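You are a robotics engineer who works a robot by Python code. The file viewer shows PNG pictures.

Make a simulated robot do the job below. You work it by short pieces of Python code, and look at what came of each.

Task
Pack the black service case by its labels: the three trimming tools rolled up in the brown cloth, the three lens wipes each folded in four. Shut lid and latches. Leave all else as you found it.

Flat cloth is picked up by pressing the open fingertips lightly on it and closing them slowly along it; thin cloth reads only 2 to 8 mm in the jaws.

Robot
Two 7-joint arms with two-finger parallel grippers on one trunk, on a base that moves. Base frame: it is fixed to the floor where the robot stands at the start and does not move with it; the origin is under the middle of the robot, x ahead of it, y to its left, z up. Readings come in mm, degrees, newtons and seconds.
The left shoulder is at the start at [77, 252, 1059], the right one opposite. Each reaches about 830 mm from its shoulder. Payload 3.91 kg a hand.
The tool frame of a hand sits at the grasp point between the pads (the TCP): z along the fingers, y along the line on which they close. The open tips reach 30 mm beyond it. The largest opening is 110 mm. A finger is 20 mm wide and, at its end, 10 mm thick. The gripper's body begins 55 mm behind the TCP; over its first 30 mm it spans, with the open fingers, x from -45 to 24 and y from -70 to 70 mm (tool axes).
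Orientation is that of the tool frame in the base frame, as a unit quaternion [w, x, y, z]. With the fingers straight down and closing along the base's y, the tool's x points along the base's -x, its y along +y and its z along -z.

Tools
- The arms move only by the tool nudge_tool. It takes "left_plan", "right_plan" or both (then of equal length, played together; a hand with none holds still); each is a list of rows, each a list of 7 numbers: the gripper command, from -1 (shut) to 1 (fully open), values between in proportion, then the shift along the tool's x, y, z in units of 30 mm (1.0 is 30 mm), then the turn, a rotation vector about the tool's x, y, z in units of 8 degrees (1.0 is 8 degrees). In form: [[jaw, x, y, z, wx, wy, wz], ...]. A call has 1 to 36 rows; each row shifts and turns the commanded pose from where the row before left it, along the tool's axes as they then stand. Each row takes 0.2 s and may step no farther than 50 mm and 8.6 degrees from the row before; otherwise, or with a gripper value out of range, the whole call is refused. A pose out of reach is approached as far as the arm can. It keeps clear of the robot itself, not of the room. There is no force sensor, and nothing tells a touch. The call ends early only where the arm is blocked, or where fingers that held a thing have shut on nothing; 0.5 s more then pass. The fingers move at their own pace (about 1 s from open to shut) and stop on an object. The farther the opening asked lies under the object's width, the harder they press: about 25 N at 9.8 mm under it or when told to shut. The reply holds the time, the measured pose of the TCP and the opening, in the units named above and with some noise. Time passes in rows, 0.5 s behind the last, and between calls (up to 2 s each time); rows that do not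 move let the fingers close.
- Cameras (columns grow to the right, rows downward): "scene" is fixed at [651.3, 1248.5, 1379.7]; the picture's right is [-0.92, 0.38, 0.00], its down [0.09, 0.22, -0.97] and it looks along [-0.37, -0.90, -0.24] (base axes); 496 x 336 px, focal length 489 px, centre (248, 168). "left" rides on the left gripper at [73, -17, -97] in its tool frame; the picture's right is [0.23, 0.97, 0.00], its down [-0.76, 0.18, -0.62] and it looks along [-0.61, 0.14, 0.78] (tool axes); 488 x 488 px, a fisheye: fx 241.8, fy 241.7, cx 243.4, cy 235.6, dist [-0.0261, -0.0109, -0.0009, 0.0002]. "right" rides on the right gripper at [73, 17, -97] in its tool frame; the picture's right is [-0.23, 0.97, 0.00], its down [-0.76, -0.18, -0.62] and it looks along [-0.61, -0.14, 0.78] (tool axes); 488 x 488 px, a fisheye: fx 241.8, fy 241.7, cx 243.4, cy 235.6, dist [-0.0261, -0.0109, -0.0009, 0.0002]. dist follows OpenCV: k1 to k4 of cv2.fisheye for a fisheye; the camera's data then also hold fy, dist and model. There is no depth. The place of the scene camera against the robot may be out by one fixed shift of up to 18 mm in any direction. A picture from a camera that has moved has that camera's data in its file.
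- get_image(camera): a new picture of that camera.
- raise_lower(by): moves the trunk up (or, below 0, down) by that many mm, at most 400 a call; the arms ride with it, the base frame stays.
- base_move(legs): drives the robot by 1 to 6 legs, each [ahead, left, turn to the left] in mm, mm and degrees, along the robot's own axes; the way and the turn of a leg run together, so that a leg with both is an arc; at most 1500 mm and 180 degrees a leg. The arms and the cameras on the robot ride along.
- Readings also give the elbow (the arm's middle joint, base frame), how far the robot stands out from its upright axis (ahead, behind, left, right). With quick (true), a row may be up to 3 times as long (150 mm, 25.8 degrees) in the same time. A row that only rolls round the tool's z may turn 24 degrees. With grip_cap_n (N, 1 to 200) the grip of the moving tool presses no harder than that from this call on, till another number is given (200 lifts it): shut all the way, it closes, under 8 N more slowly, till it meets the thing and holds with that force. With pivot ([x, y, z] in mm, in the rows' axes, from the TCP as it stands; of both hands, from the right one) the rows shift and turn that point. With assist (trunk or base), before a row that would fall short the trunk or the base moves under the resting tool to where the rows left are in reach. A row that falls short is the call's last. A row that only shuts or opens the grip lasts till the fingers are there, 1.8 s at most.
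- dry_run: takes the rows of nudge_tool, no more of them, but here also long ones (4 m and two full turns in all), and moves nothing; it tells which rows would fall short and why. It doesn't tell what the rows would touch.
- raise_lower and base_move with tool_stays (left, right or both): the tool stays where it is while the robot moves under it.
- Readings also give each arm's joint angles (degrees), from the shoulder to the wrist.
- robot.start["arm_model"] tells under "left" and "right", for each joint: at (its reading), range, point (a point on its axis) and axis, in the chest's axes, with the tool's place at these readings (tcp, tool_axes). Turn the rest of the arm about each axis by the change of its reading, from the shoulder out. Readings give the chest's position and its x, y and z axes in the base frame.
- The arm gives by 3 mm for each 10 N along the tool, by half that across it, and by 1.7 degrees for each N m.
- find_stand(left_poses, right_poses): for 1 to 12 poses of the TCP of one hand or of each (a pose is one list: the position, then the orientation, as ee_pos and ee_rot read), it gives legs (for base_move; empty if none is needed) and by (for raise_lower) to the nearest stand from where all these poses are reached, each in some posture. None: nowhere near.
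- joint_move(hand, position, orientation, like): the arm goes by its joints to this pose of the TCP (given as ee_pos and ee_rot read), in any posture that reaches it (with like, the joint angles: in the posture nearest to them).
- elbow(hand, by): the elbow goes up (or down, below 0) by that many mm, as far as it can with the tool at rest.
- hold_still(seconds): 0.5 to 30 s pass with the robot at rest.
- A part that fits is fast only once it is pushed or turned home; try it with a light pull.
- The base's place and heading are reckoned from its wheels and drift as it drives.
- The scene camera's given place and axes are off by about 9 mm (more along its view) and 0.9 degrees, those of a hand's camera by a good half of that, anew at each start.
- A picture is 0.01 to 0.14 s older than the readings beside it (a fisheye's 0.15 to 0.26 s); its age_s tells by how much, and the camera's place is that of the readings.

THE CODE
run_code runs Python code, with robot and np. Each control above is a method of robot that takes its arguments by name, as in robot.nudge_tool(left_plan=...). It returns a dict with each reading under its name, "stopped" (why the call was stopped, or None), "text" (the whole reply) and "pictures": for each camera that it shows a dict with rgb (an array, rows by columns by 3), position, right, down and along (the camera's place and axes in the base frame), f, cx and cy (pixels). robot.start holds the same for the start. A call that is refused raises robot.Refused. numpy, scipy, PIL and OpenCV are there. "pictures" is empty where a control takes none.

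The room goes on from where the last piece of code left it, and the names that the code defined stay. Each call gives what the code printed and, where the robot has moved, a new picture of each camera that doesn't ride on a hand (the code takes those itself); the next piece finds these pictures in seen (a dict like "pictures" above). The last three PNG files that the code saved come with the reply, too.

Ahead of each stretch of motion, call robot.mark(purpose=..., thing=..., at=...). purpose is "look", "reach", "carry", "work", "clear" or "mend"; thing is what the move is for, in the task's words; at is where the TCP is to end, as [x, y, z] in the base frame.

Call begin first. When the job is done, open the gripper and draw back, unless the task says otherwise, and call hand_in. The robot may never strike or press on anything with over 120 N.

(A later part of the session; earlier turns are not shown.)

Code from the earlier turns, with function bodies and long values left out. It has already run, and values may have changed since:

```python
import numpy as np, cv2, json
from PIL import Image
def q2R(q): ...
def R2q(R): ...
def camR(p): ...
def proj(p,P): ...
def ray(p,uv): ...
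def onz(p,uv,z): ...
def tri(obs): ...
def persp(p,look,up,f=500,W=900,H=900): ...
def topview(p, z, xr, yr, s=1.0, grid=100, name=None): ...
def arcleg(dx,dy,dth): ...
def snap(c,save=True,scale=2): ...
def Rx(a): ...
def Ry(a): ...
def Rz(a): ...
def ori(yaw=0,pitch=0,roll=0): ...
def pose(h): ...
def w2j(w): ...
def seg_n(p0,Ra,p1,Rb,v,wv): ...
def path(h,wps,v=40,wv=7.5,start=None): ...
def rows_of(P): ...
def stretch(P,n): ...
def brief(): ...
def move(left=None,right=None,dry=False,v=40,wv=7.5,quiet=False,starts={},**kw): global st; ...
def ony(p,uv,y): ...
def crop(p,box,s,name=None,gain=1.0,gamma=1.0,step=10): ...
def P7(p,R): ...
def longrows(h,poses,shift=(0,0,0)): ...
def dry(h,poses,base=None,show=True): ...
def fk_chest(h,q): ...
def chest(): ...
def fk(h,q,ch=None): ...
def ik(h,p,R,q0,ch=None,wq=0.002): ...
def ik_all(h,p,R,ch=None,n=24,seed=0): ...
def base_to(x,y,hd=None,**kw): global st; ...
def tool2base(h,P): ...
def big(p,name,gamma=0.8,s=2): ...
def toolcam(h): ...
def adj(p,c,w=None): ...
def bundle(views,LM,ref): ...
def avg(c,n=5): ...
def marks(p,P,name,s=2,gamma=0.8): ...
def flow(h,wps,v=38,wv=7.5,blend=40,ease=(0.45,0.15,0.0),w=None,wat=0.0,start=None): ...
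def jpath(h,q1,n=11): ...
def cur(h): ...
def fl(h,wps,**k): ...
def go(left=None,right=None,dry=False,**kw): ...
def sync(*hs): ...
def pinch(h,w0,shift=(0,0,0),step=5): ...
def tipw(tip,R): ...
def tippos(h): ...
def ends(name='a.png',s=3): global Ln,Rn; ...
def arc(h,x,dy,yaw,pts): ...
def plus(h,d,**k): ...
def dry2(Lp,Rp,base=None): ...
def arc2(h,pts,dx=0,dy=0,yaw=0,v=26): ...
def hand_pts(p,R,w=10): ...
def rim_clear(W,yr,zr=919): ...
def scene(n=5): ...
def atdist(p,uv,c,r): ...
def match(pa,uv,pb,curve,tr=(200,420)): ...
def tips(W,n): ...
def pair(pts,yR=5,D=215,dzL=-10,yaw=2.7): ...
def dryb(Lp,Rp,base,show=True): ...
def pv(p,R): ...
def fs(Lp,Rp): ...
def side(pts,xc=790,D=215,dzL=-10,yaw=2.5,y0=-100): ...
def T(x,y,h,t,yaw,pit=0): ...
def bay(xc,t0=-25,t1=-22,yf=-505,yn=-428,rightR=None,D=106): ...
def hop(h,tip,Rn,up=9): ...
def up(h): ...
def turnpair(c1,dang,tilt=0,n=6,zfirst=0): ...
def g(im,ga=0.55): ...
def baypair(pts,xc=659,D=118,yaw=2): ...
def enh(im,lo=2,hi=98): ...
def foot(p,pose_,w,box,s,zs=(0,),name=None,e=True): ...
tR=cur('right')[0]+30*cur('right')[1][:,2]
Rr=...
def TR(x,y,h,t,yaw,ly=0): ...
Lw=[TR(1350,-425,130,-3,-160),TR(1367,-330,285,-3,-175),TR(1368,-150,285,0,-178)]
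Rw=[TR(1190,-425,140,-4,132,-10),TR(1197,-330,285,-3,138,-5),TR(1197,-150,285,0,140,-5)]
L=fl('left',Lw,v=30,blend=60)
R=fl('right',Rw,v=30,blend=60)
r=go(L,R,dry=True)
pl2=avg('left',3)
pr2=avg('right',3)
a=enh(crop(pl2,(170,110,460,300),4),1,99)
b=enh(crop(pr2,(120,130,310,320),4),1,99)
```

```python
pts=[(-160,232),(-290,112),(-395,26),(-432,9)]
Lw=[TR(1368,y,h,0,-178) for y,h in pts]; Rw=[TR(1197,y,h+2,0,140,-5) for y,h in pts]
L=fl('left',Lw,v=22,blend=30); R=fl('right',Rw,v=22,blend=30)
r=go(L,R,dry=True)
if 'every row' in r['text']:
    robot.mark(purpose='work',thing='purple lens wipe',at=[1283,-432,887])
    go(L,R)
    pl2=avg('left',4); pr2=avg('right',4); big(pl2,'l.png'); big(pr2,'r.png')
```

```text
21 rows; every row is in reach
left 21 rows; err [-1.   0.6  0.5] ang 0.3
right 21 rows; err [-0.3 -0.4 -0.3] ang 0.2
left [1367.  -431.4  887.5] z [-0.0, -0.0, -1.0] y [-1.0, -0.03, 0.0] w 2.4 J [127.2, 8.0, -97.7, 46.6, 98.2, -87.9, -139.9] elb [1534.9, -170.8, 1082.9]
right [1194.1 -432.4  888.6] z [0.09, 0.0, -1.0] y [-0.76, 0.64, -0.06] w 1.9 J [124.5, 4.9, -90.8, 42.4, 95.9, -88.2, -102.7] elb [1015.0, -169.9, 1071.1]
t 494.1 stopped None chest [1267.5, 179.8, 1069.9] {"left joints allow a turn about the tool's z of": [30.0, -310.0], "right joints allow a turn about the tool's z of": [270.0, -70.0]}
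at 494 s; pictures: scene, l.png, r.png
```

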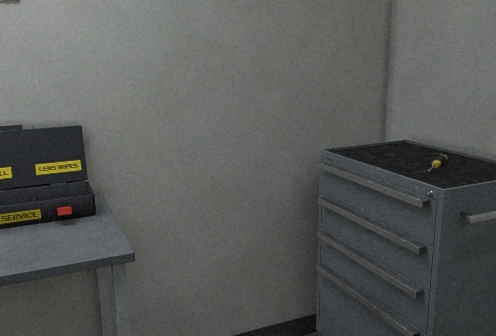

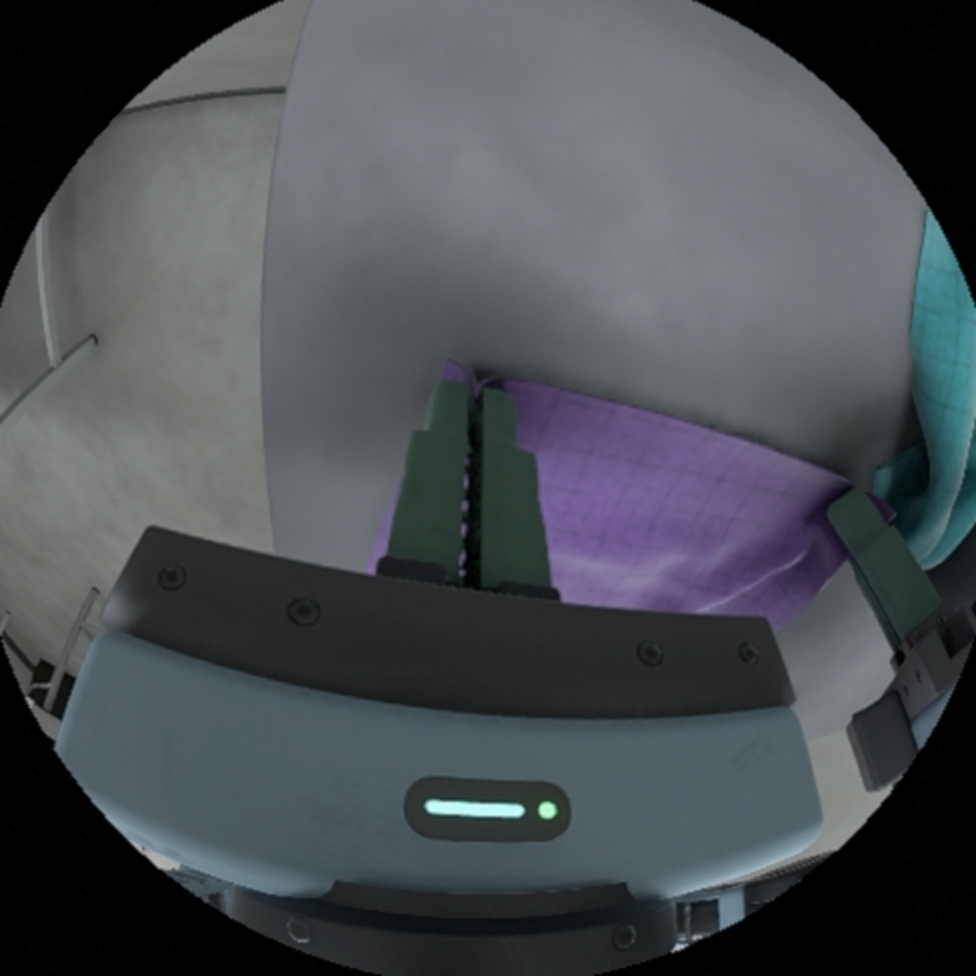

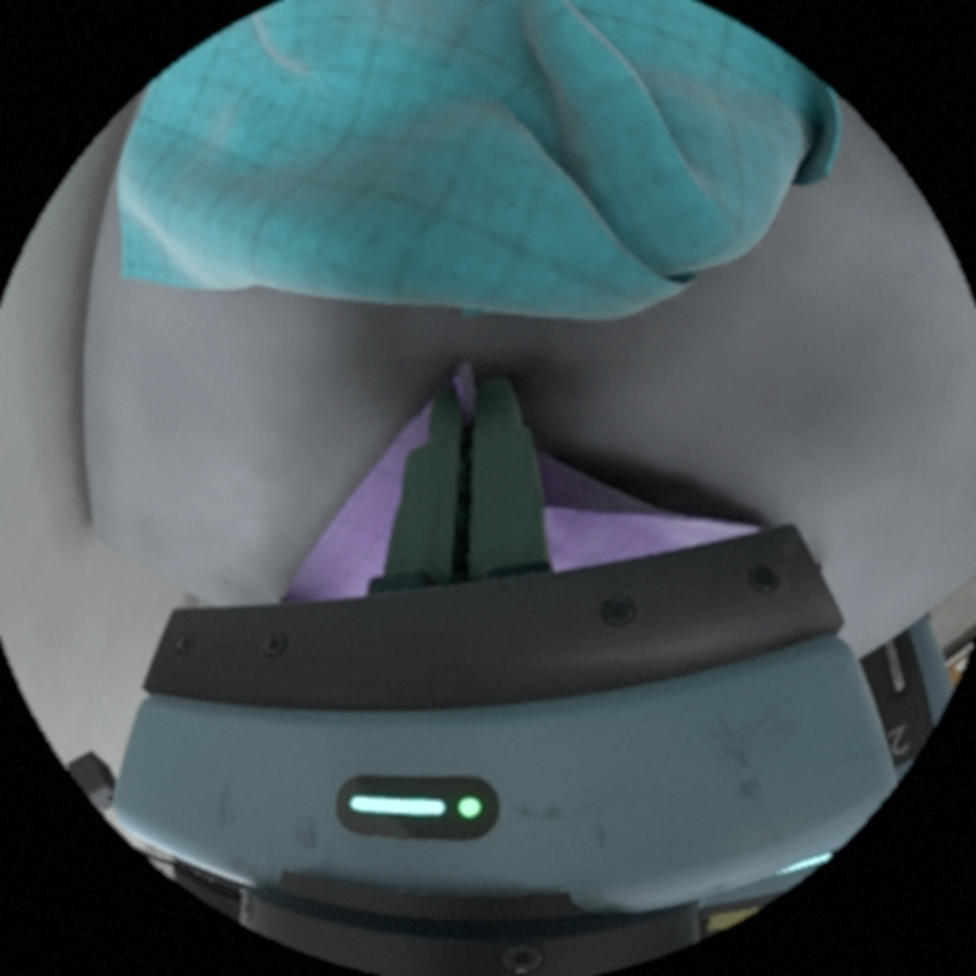

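```python
robot.mark(purpose='clear',thing='purple lens wipe',at=[1283,-320,990])
L=[dict(w=36,n=2)]+fl('left',[TR(1372,-432,50,0,-170),T(1385,-330,112,-3,-90)],v=30,wv=8,blend=30,w=36)
R=[dict(w=50,n=2)]+fl('right',[TR(1192,-434,55,0,138,-5),T(1178,-330,112,-3,90)],v=30,wv=8,blend=30,w=36,wat=0.5)
R=R+[dict(R[-1])]*max(0,len(L)-len(R))
r=go(L,R,dry=True)
if 'every row' in r['text']:
    go(L,R)
    pl2=avg('left',5); pr2=avg('right',5); big(pl2,'l.png'); big(pr2,'r.png')
    a=topview(pl2,850,(1130,1430),(-470,-150),2.2,20); b=topview(pr2,850,(1130,1430),(-470,-150),2.2,20)
    Image.fromarray(np.hstack([enh(a),enh(b)])).save('a.png')
```

```text
16 rows; every row is in reach
left 16 rows; err [-0.5  1.4  0.7] ang 0.4
right 16 rows; err [-0.1  0.2 -0.1] ang 0.2
left [1384.5 -327.   990.7] z [0.0, -0.06, -1.0] y [-0.0, -1.0, 0.06] w 36.5 J [144.6, 25.0, -101.7, 85.5, 107.2, -88.0, -31.4] elb [1632.0, -132.0, 1172.0]
right [1177.9 -328.2  989.9] z [0.0, -0.05, -1.0] y [0.0, 1.0, -0.05] w 36.2 J [137.3, 20.9, -91.2, 82.0, 100.7, -94.4, -28.8] elb [923.2, -146.9, 1141.1]
t 497.9 stopped None chest [1267.6, 179.8, 1069.8] {"left joints allow a turn about the tool's z of": [140.0, -220.0], "right joints allow a turn about the tool's z of": [220.0, -140.0]}
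at 498 s; pictures: scene, l.png, r.png, a.png
```

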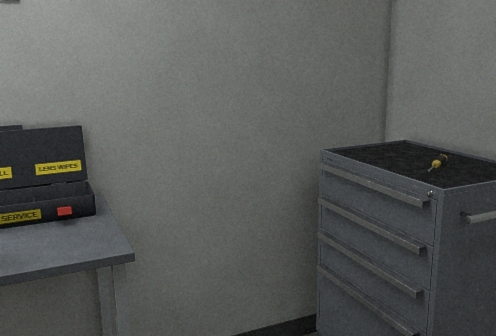

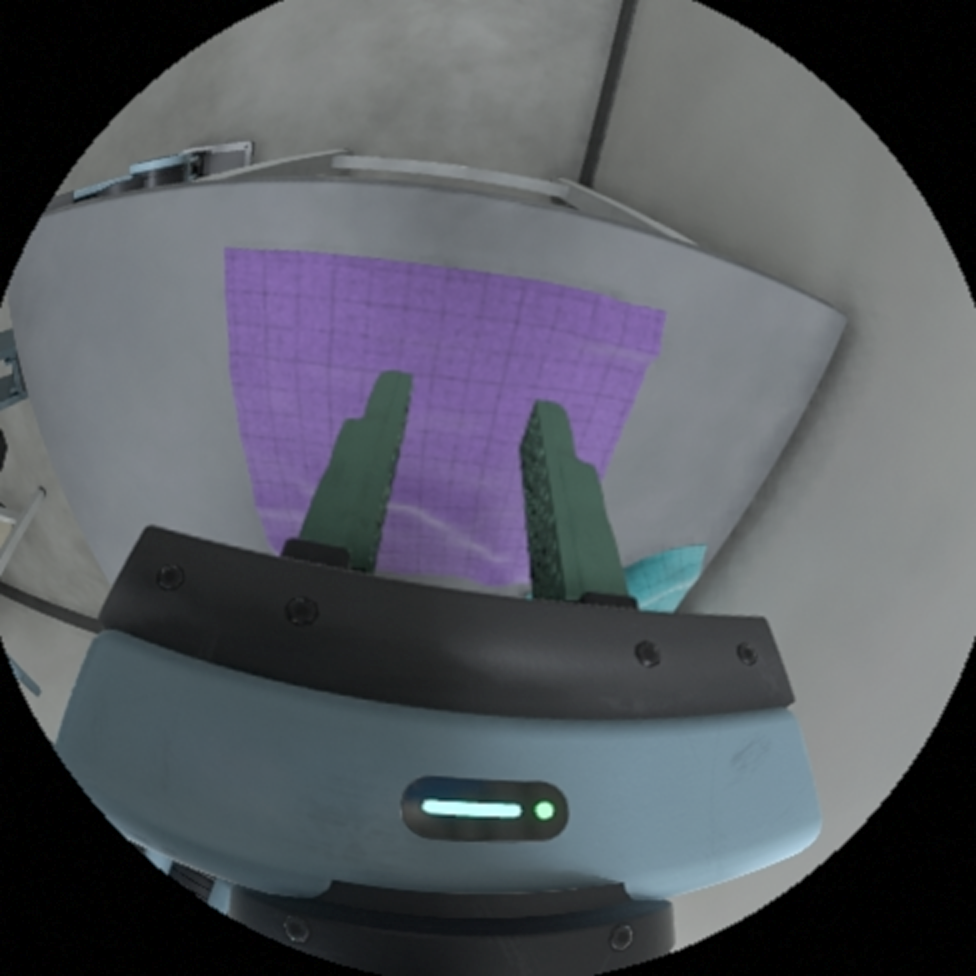

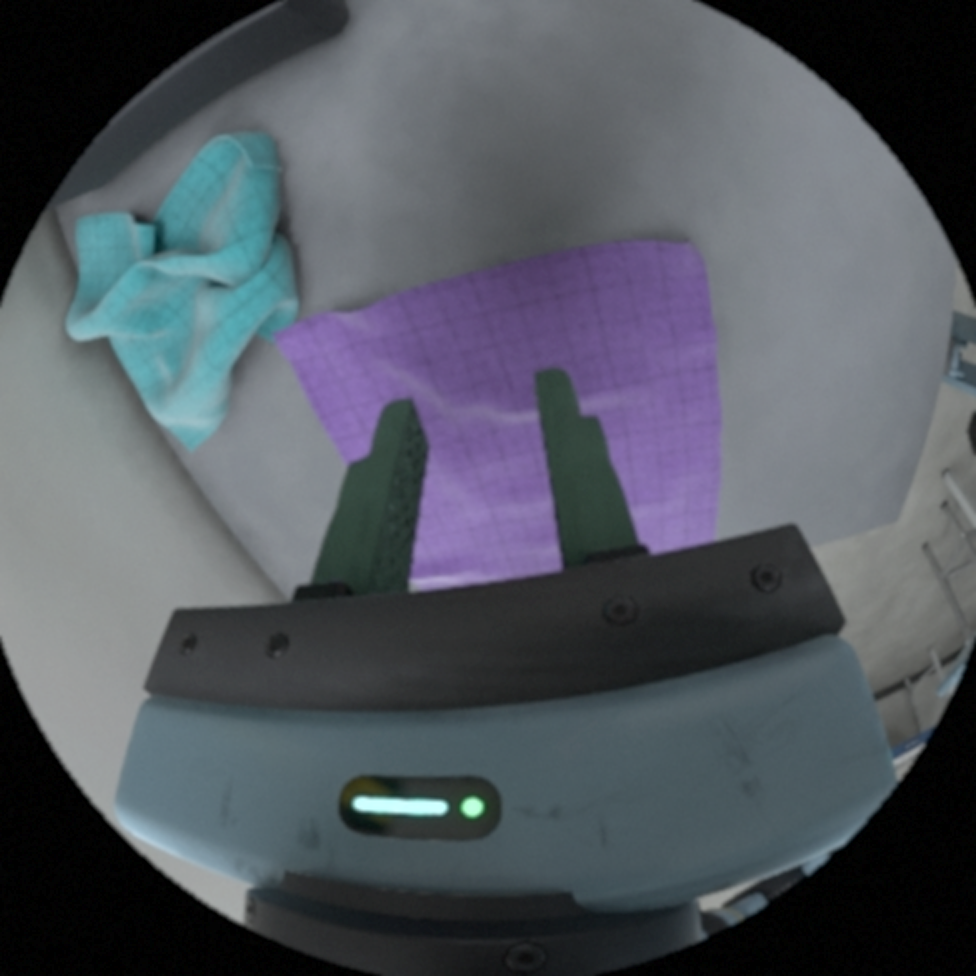

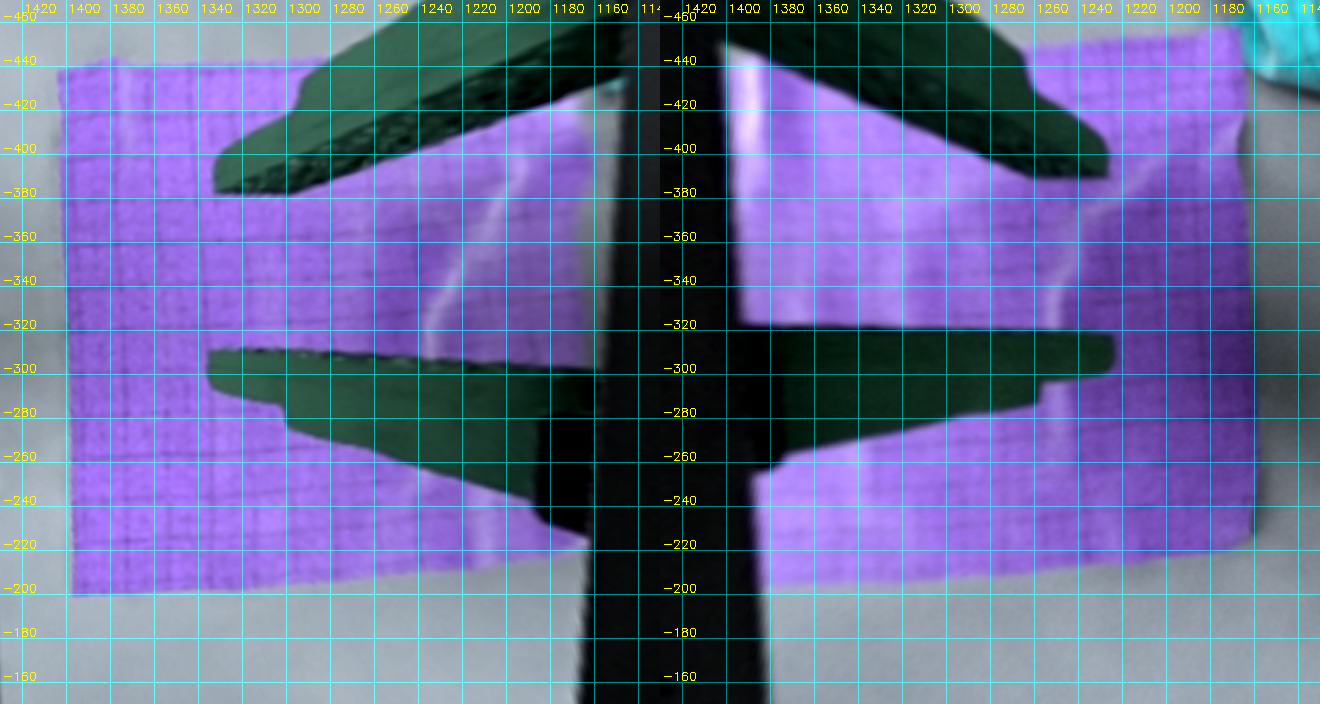

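```python
robot.mark(purpose='reach',thing='purple lens wipe',at=[1282,-337,877])
L=fl('left',[T(1390,-327.5,25,0,-87),T(1390,-327.5,-1,0,-87)],v=24,blend=10); R=fl('right',[T(1173.5,-346.5,25,0,93),T(1173.5,-346.5,-2,0,93)],v=24,blend=10)
go(L,R,quiet=True)
a=avg('left',2); b=avg('right',2)
go(pinch('left',36,step=4.5),pinch('right',36,step=4.5))
a2=avg('left',2); b2=avg('right',2)
bx=(130,110,350,270)
Image.fromarray(np.vstack([np.hstack([crop(a,bx,3),crop(b,bx,3)]),np.hstack([crop(a2,bx,3),crop(b2,bx,3)])])).save('a.png')
```

```text
left 8 rows; err [-1.2  0.9  2.1] ang 0.4
right 8 rows; err [0.4 0.6 2.9] ang 0.3
left 10 rows; err [-1.   1.3  1.6] ang 0.2
right 10 rows; err [0.5 0.7 2.9] ang 0.4
left [1389.  -326.2  878.6] z [0.0, -0.0, -1.0] y [0.06, -1.0, 0.0] w 2.4 J [134.9, 25.4, -106.7, 87.2, 101.9, -79.5, -27.5] elb [1635.1, -145.9, 1117.9]
right [1174.  -345.8  878.9] z [0.0, -0.0, -1.0] y [-0.06, 1.0, -0.0] w 2.4 J [127.1, 19.8, -95.7, 78.5, 95.0, -86.8, -35.2] elb [929.0, -157.9, 1083.1]
t 512.9 stopped None chest [1267.6, 180.4, 1069.8] {"left joints allow a turn about the tool's z of": [140.0, -210.0], "right joints allow a turn about the tool's z of": [210.0, -130.0]}
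at 513 s; pictures: scene, a.png
```

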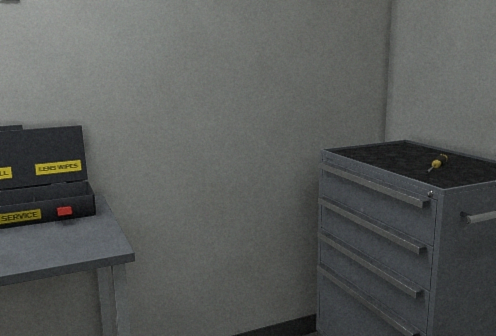

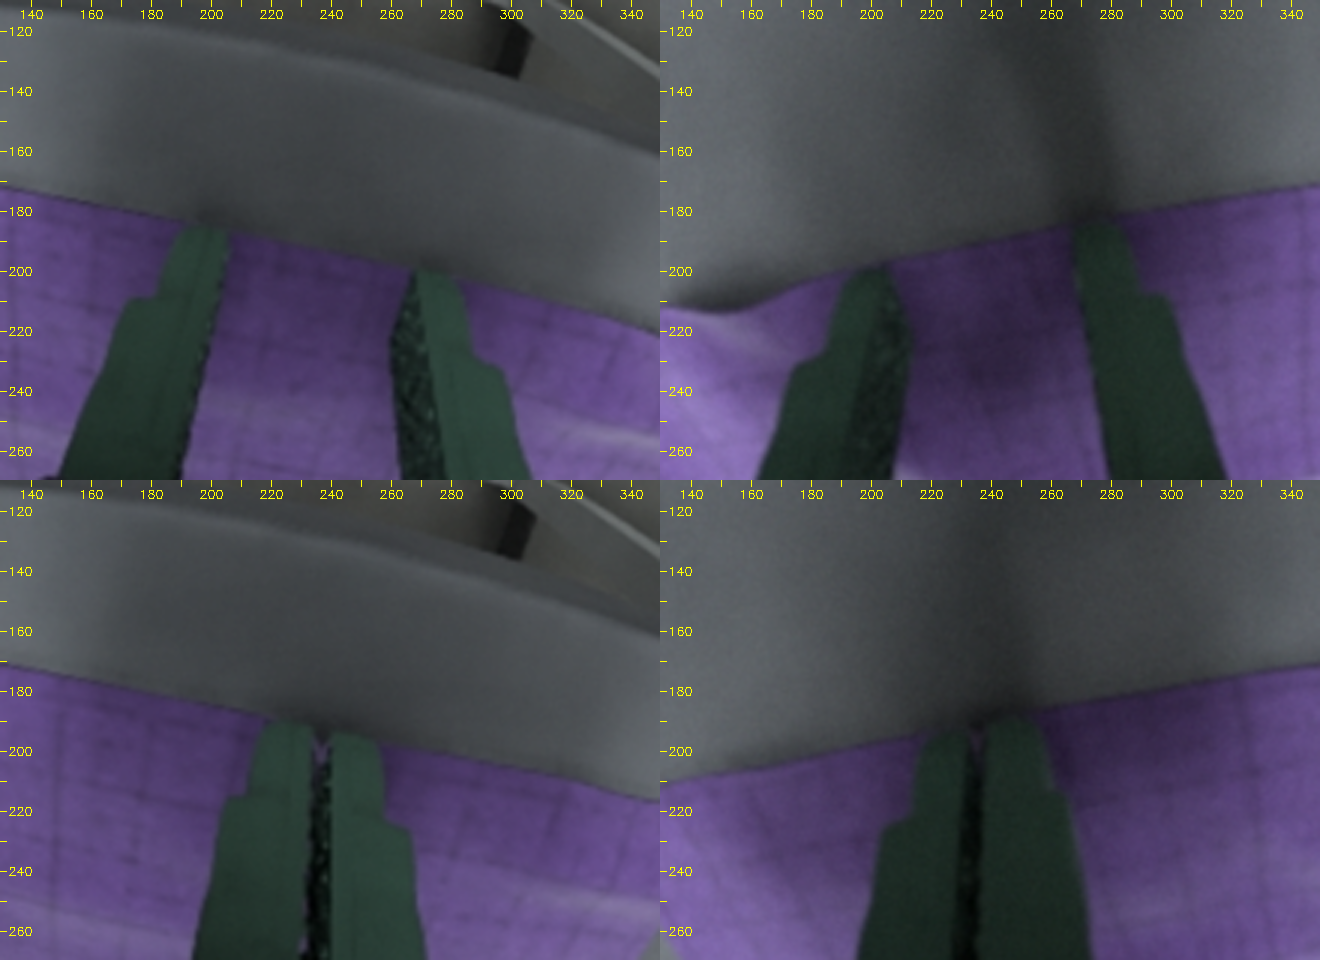

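```python
W=side([(-345,60,0),(-385,130,0)],xc=1282,D=218,dzL=0,yaw=2,y0=-337)
L=fl('left',W['left'],v=20,blend=30); R=fl('right',W['right'],v=20,blend=30)
robot.mark(purpose='work',thing='purple lens wipe',at=[1284,-385,1008])
go(L,R)
pl2=avg('left',4); pr2=avg('right',4); big(pl2,'l.png'); big(pr2,'r.png')
```

```text
left 10 rows; err [-0.5  1.   0.7] ang 0.4
right 10 rows; err [ 0.7  0.3 -0.1] ang 0.2
left [1392.1 -380.2 1008.7] z [0.0, -0.0, -1.0] y [0.04, -1.0, 0.0] w 2.4 J [142.4, 17.8, -100.4, 64.5, 108.6, -94.6, -41.8] elb [1592.0, -147.0, 1164.9]
right [1175.4 -388.5 1007.9] z [-0.0, -0.0, -1.0] y [-0.04, 1.0, -0.0] w 2.4 J [136.7, 11.3, -90.3, 56.9, 100.3, -99.8, -46.0] elb [977.9, -158.2, 1140.9]
t 515.0 stopped None chest [1267.6, 179.6, 1069.5] {"left joints allow a turn about the tool's z of": [130.0, -230.0], "right joints allow a turn about the tool's z of": [220.0, -120.0]}
at 517 s; pictures: scene, l.png, r.png
```

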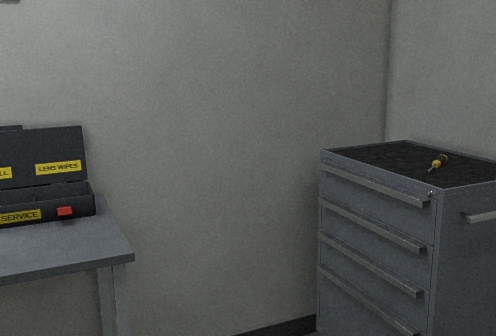

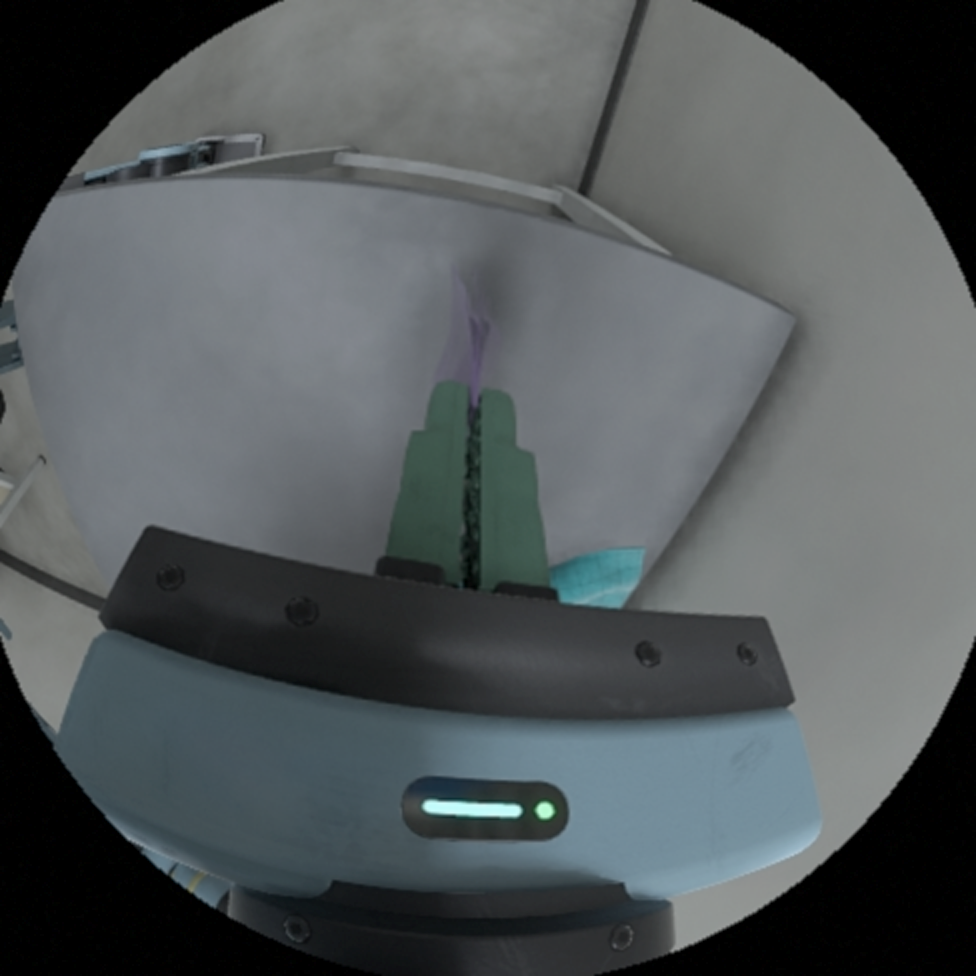

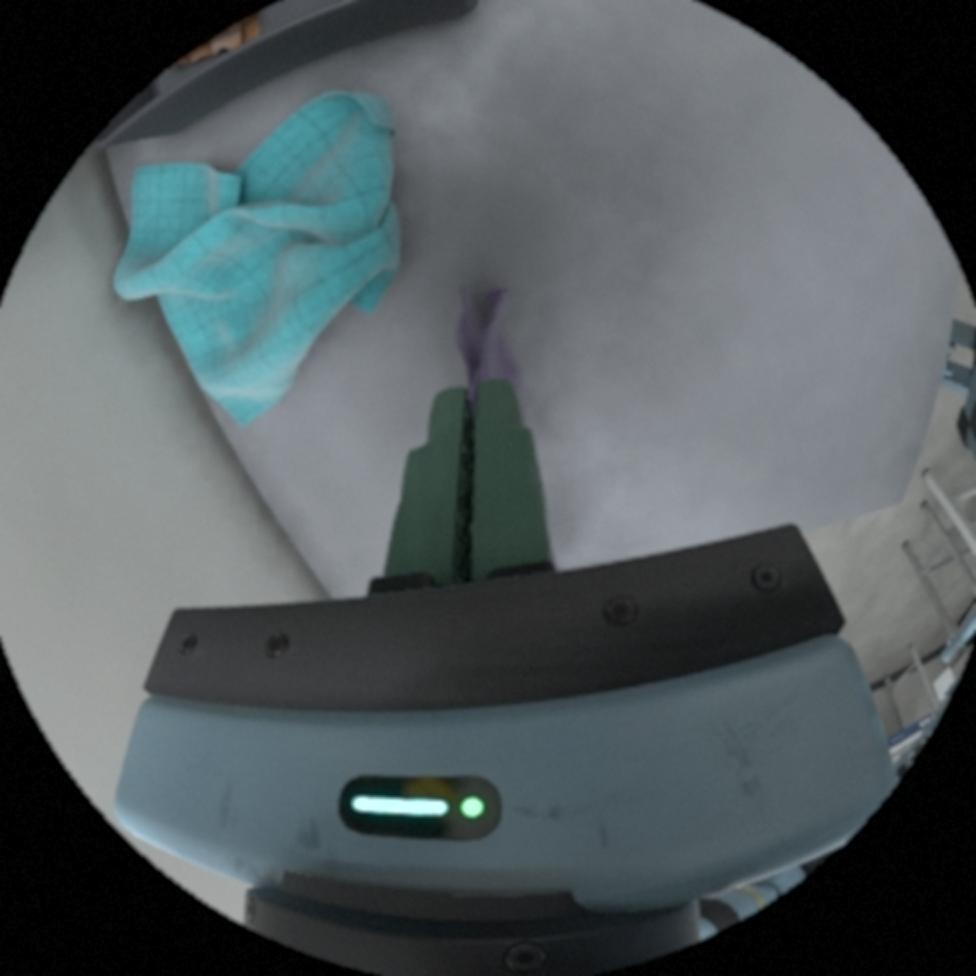

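```python
a=avg('left',3); b=avg('right',3)
Image.fromarray(np.hstack([enh(crop(a,(200,120,280,210),7),0.5,99.5),enh(crop(b,(200,120,280,210),7),0.5,99.5)])).save('b.png')
W=side([(-365,108,-2),(-290,64,-12),(-220,24,-26),(-180,9,-32)],xc=1282,D=218,dzL=0,yaw=2,y0=-337)
L=fl('left',W['left'],v=17,blend=25); R=fl('right',W['right'],v=17,blend=25)
r=go(L,R,dry=True)
if 'every row' in r['text']:
    robot.mark(purpose='work',thing='purple lens wipe',at=[1277,-165,882])
    go(L,R)
    pl2=avg('left',4); pr2=avg('right',4)
    Image.fromarray(np.hstack([enh(crop(pl2,(190,110,420,300),3),0.5,99.5),enh(crop(pr2,(60,110,290,300),3),0.5,99.5)])).save('a.png')
```

```text
18 rows; every row is in reach
left 18 rows; err [-0.6  0.9 -0.1] ang 0.2
right 18 rows; err [-0.2  0.1  0.2] ang 0.2
left [1384.3 -159.5  882.3] z [0.02, -0.53, -0.85] y [0.03, -0.85, 0.53] w 2.4 J [143.8, 29.9, -113.4, 143.2, 61.6, -82.1, 29.4] elb [1660.2, -125.1, 1156.9]
right [1166.8 -167.9  882.6] z [0.02, -0.53, -0.85] y [-0.03, 0.85, -0.53] w 2.4 J [132.4, 31.1, -102.5, 140.2, 59.4, -88.7, 19.5] elb [866.8, -132.0, 1104.0]
t 521.6 stopped None chest [1267.6, 179.5, 1069.1] {"left joints allow a turn about the tool's z of": [210.0, -160.0], "right joints allow a turn about the tool's z of": [170.0, -210.0]}
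at 522 s; pictures: scene, b.png, a.png
```

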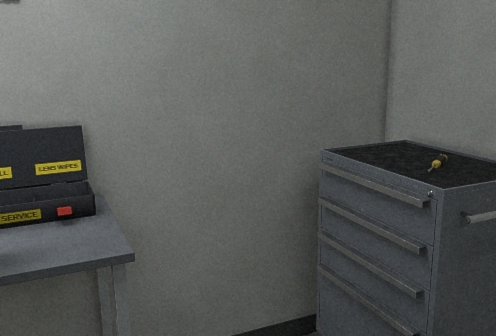

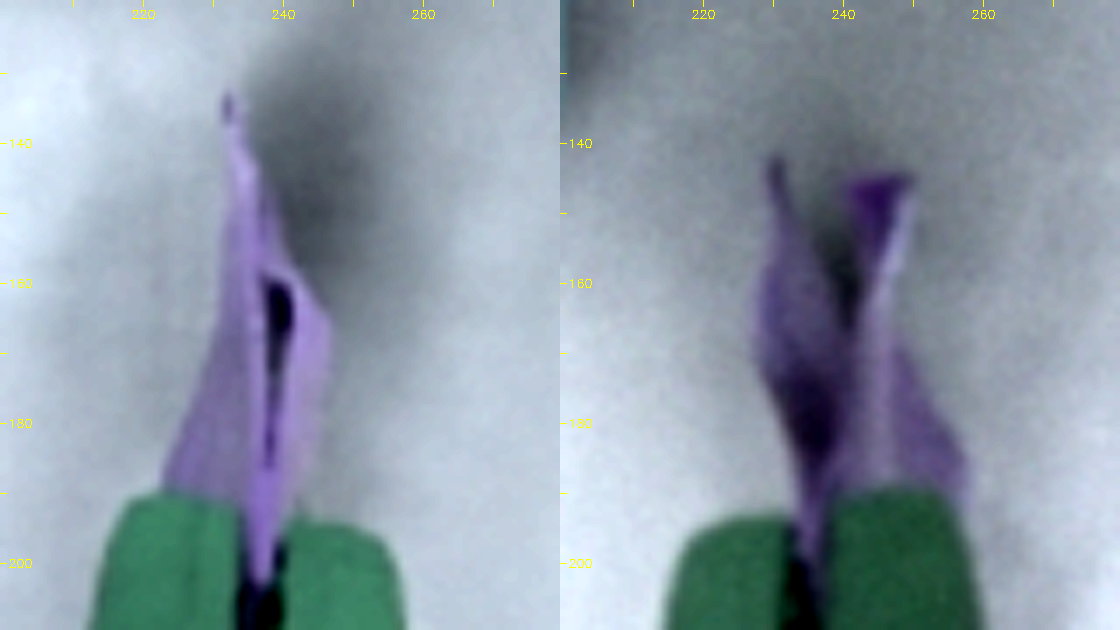

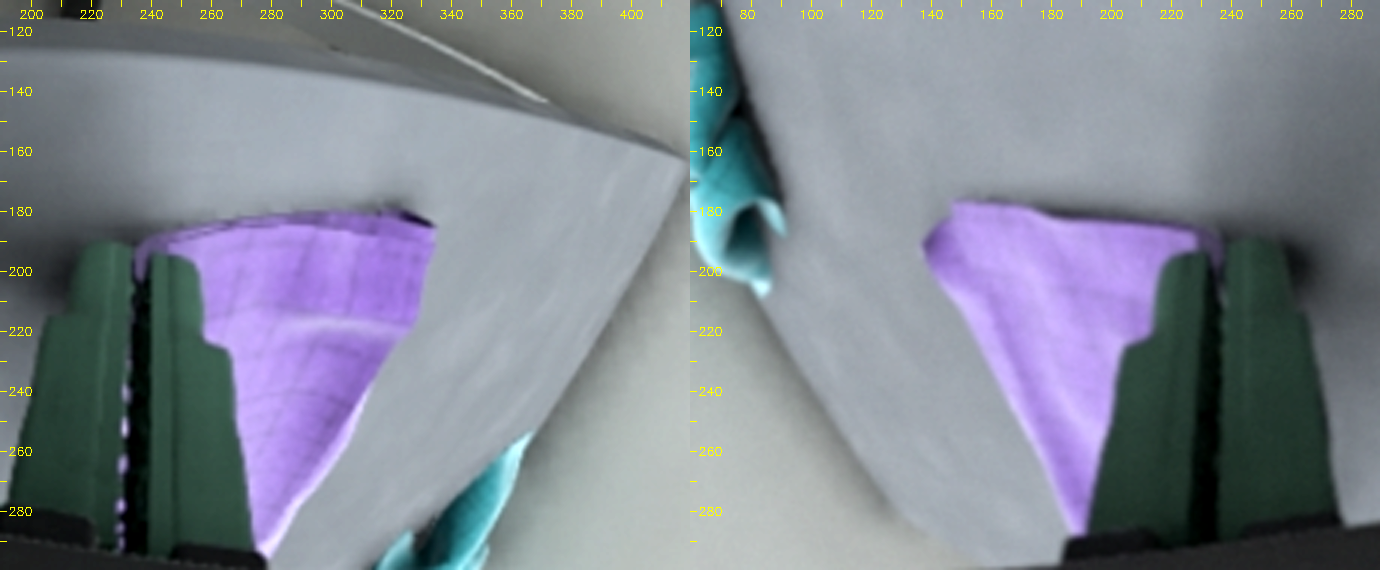

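```python
pl2=avg('left',8); pr2=avg('right',8)
Image.fromarray(np.hstack([enh(crop(pl2,(255,165,345,300),7),0.5,99.5),enh(crop(pr2,(125,165,215,300),7),0.5,99.5)])).save('a.png')
a=topview(pl2,851,(1130,1430),(-330,-150),4,20); b=topview(pr2,851,(1130,1430),(-330,-150),4,20)
Image.fromarray(np.vstack([enh(a),enh(b)])).save('b.png')
```

```text
at 522 s; pictures: a.png, b.png
```

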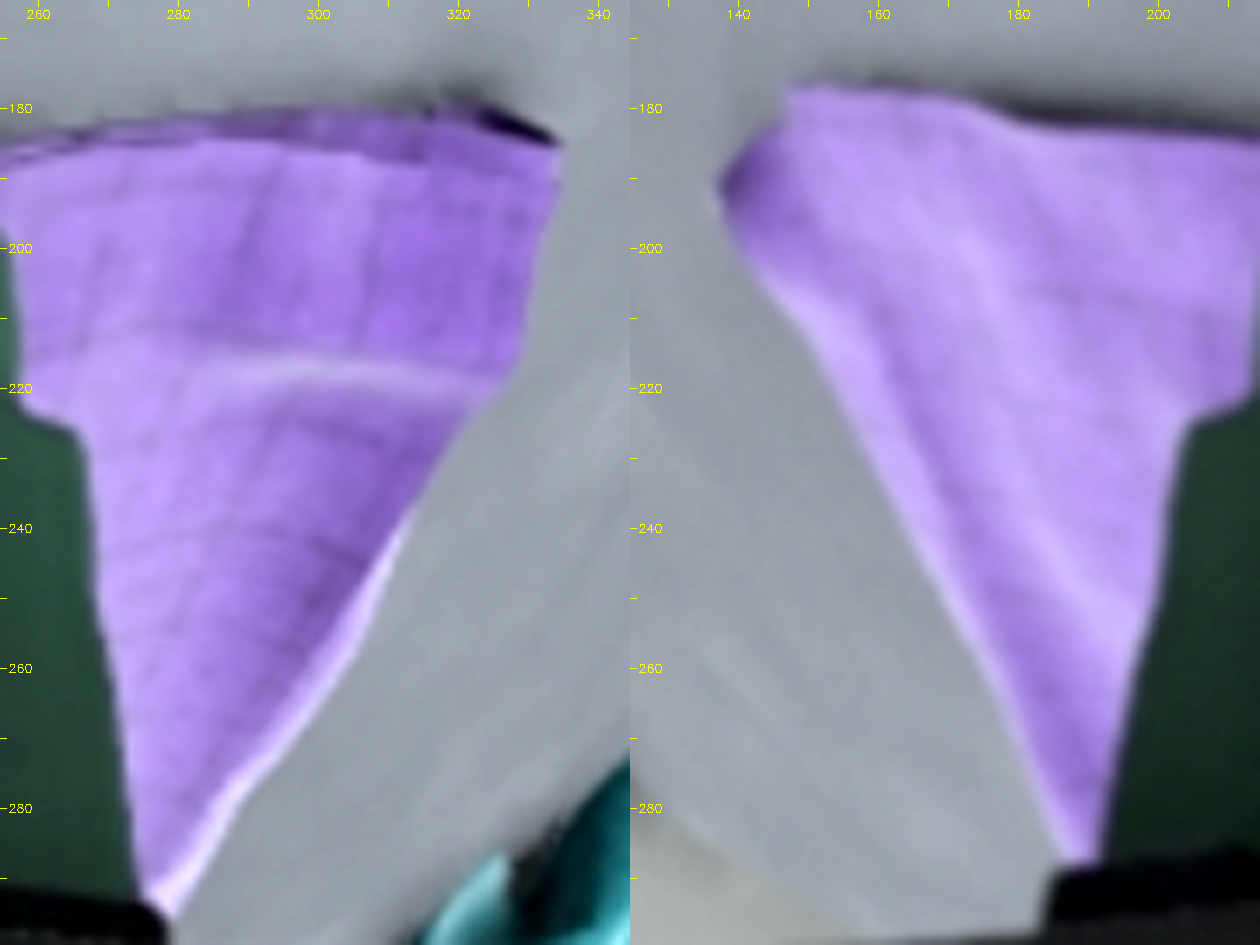

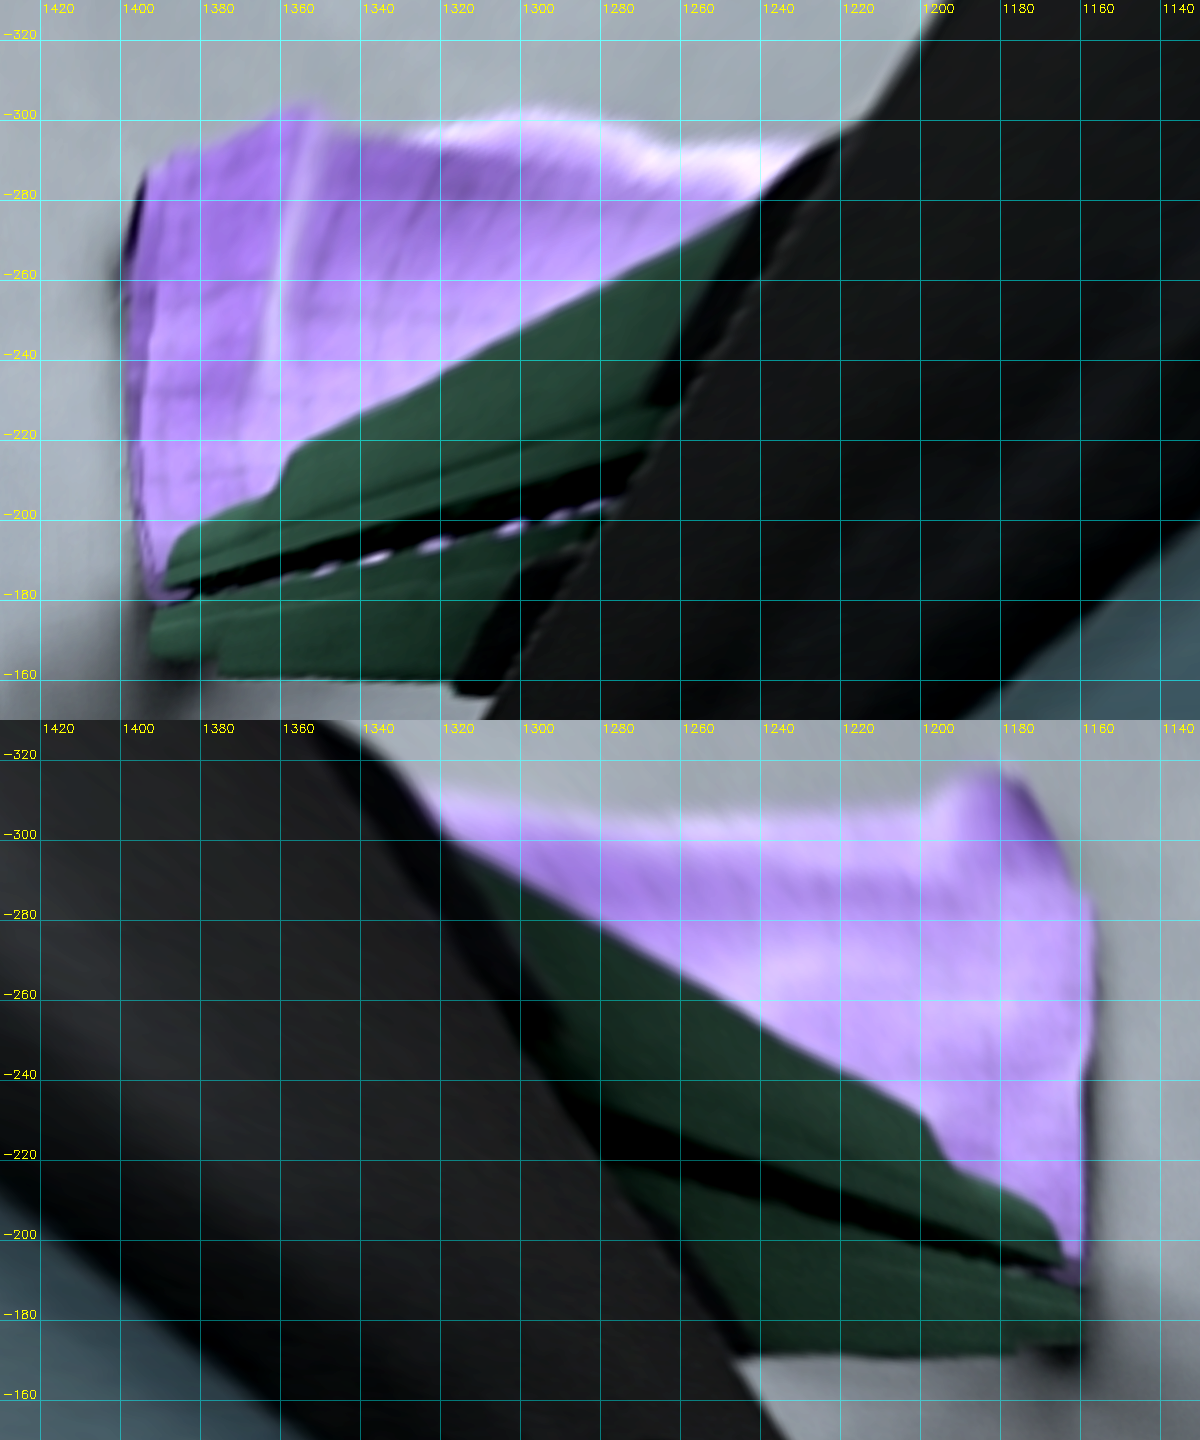

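```python
robot.mark(purpose='clear',thing='purple lens wipe',at=[1277,-150,920])
W=side([(-160,16,-30),(-150,52,-18)],xc=1282,D=218,dzL=0,yaw=2,y0=-337)
Lw=W['left']+[T(1350,-290,80,-5,-135),T(1279,-304,52,0,-178)]
Rw=W['right']+[T(1205,-165,75,-8,45),T(1275,-180,52,0,2)]
L=[dict(w=15,n=2)]+fl('left',Lw,v=26,wv=8,blend=25,w=36,wat=0.45); R=[dict(w=15,n=2)]+fl('right',Rw,v=26,wv=8,blend=25,w=38,wat=0.45)
r=go(L,R,dry=True)
if 'every row' in r['text']:
    go(L,R)
    pl2=avg('left',6); pr2=avg('right',6); big(pl2,'l.png'); big(pr2,'r.png')
    a=topview(pl2,851,(1130,1430),(-330,-150),4,20); b=topview(pr2,851,(1130,1430),(-330,-150),4,20)
    Image.fromarray(np.vstack([enh(a),enh(b)])).save('b.png')
```

```text
18 rows; every row is in reach
left 18 rows; err [-0.6  0.6  0.5] ang 0.1
right 18 rows; err [-0.4  0.9  0.2] ang 0.2
left [1278.4 -303.4  930.5] z [0.0, -0.0, -1.0] y [-1.0, -0.04, 0.0] w 36.5 J [135.6, 11.1, -98.2, 80.5, 103.7, -86.7, -109.6] elb [1553.0, -163.0, 1131.1]
right [1274.6 -179.1  930.2] z [0.0, -0.0, -1.0] y [1.0, 0.03, 0.0] w 38.4 J [135.2, 13.3, -92.8, 106.0, 101.8, -86.6, 89.8] elb [965.9, -158.9, 1131.0]
t 525.7 stopped None chest [1267.2, 179.8, 1070.1] {"left joints allow a turn about the tool's z of": [60.0, -300.0], "right joints allow a turn about the tool's z of": [100.0, -260.0]}
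at 526 s; pictures: scene, l.png, r.png, b.png
```

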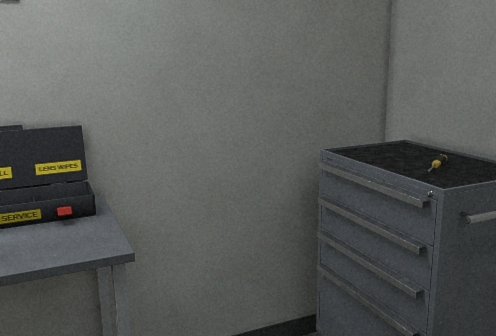

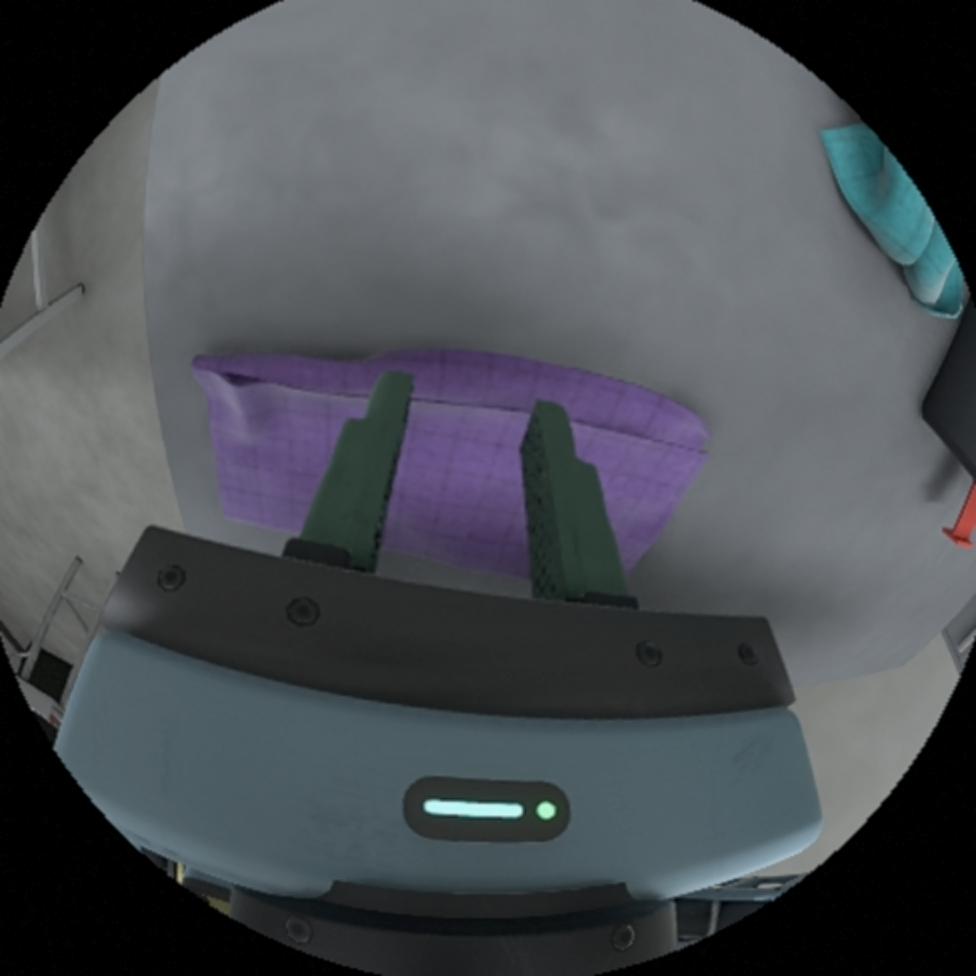

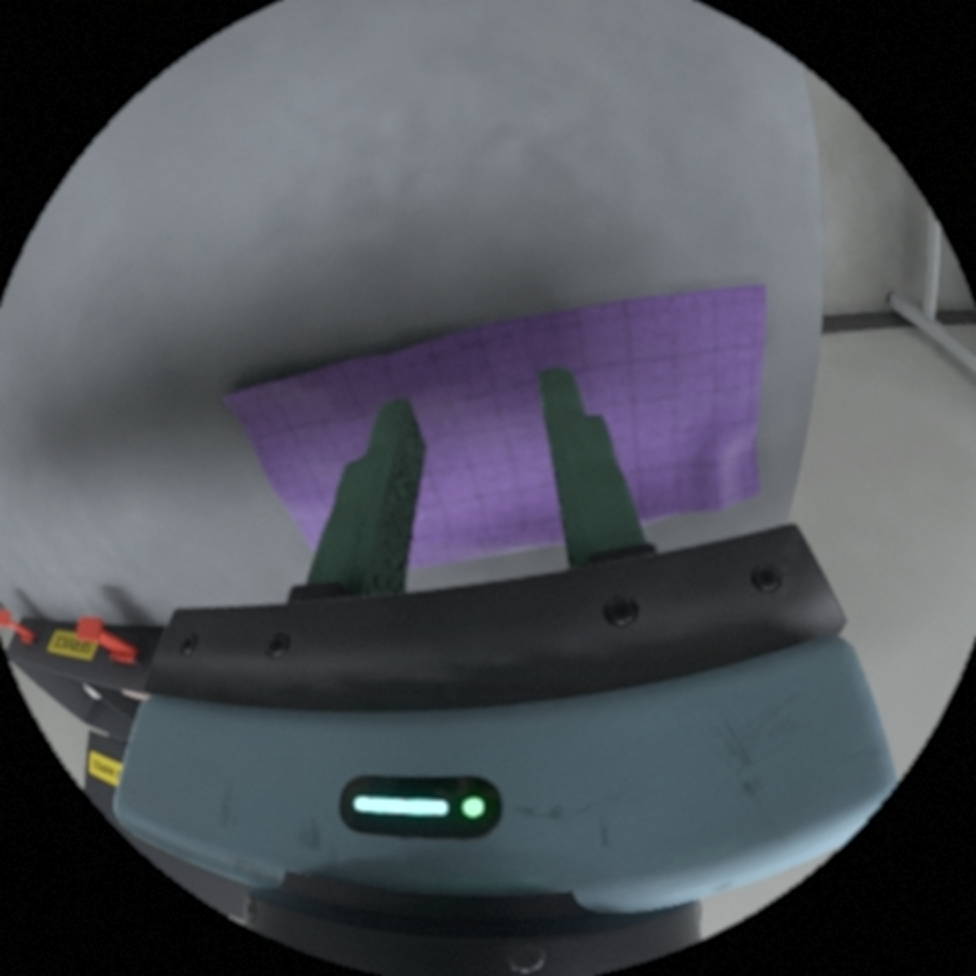

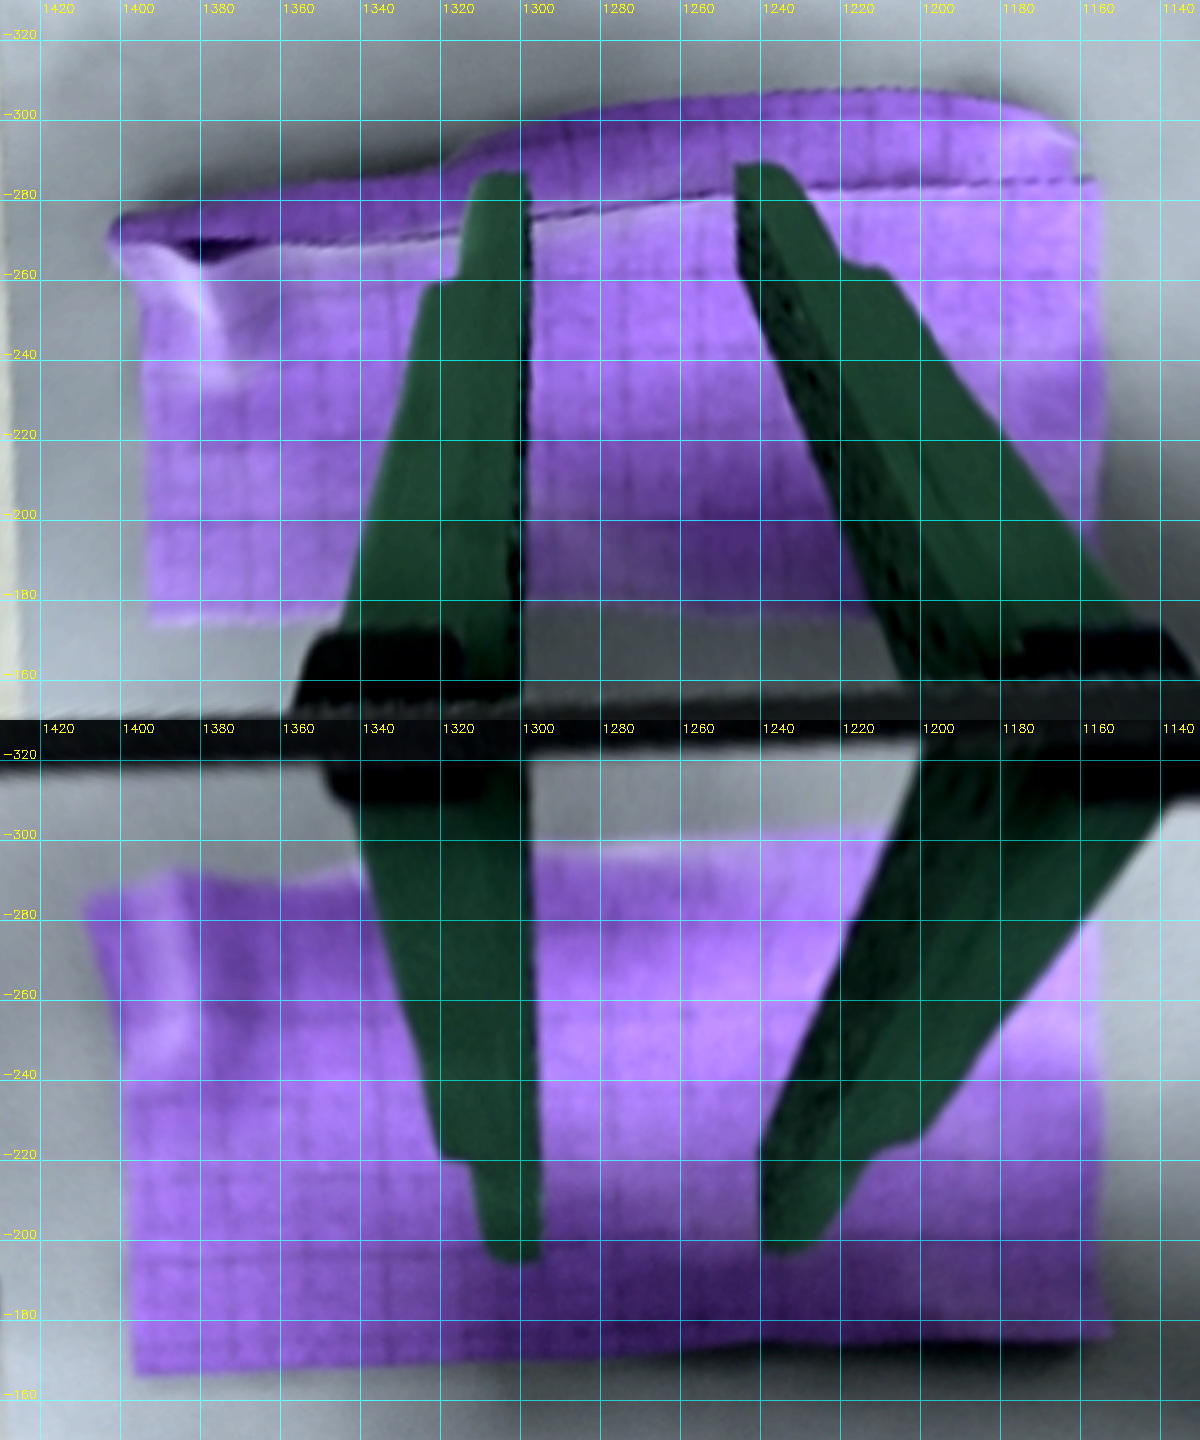

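```python
PL=T(1282,-292.5,-1.5,0,-174); PR=T(1279,-183.5,-1.5,0,2)
a=foot(pl2,PL,34,(150,150,330,260),4); b=foot(pr2,PR,38,(150,130,330,240),4); Image.fromarray(np.hstack([a,b])).save('b.png')
L=fl('left',[T(1282,-293,18,0,-174),PL],v=18,blend=8,w=34); R=fl('right',[T(1279,-183.5,18,0,2),PR],v=18,blend=8,w=38)
r=go(L,R,dry=True)
if 'every row' in r['text']:
    robot.mark(purpose='reach',thing='purple lens wipe',at=[1280,-238,877])
    go(L,R,quiet=True)
    a=avg('left',2); b=avg('right',2)
    bx=(130,130,350,290)
    Image.fromarray(np.hstack([enh(crop(a,bx,3)),enh(crop(b,bx,3))])).save('a.png')
```

```text
6 rows; every row is in reach
left 6 rows; err [-0.9  0.9  2.4] ang 0.2
right 6 rows; err [0.2 1.1 3.8] ang 0.5
at 527 s; pictures: scene, b.png, a.png
```

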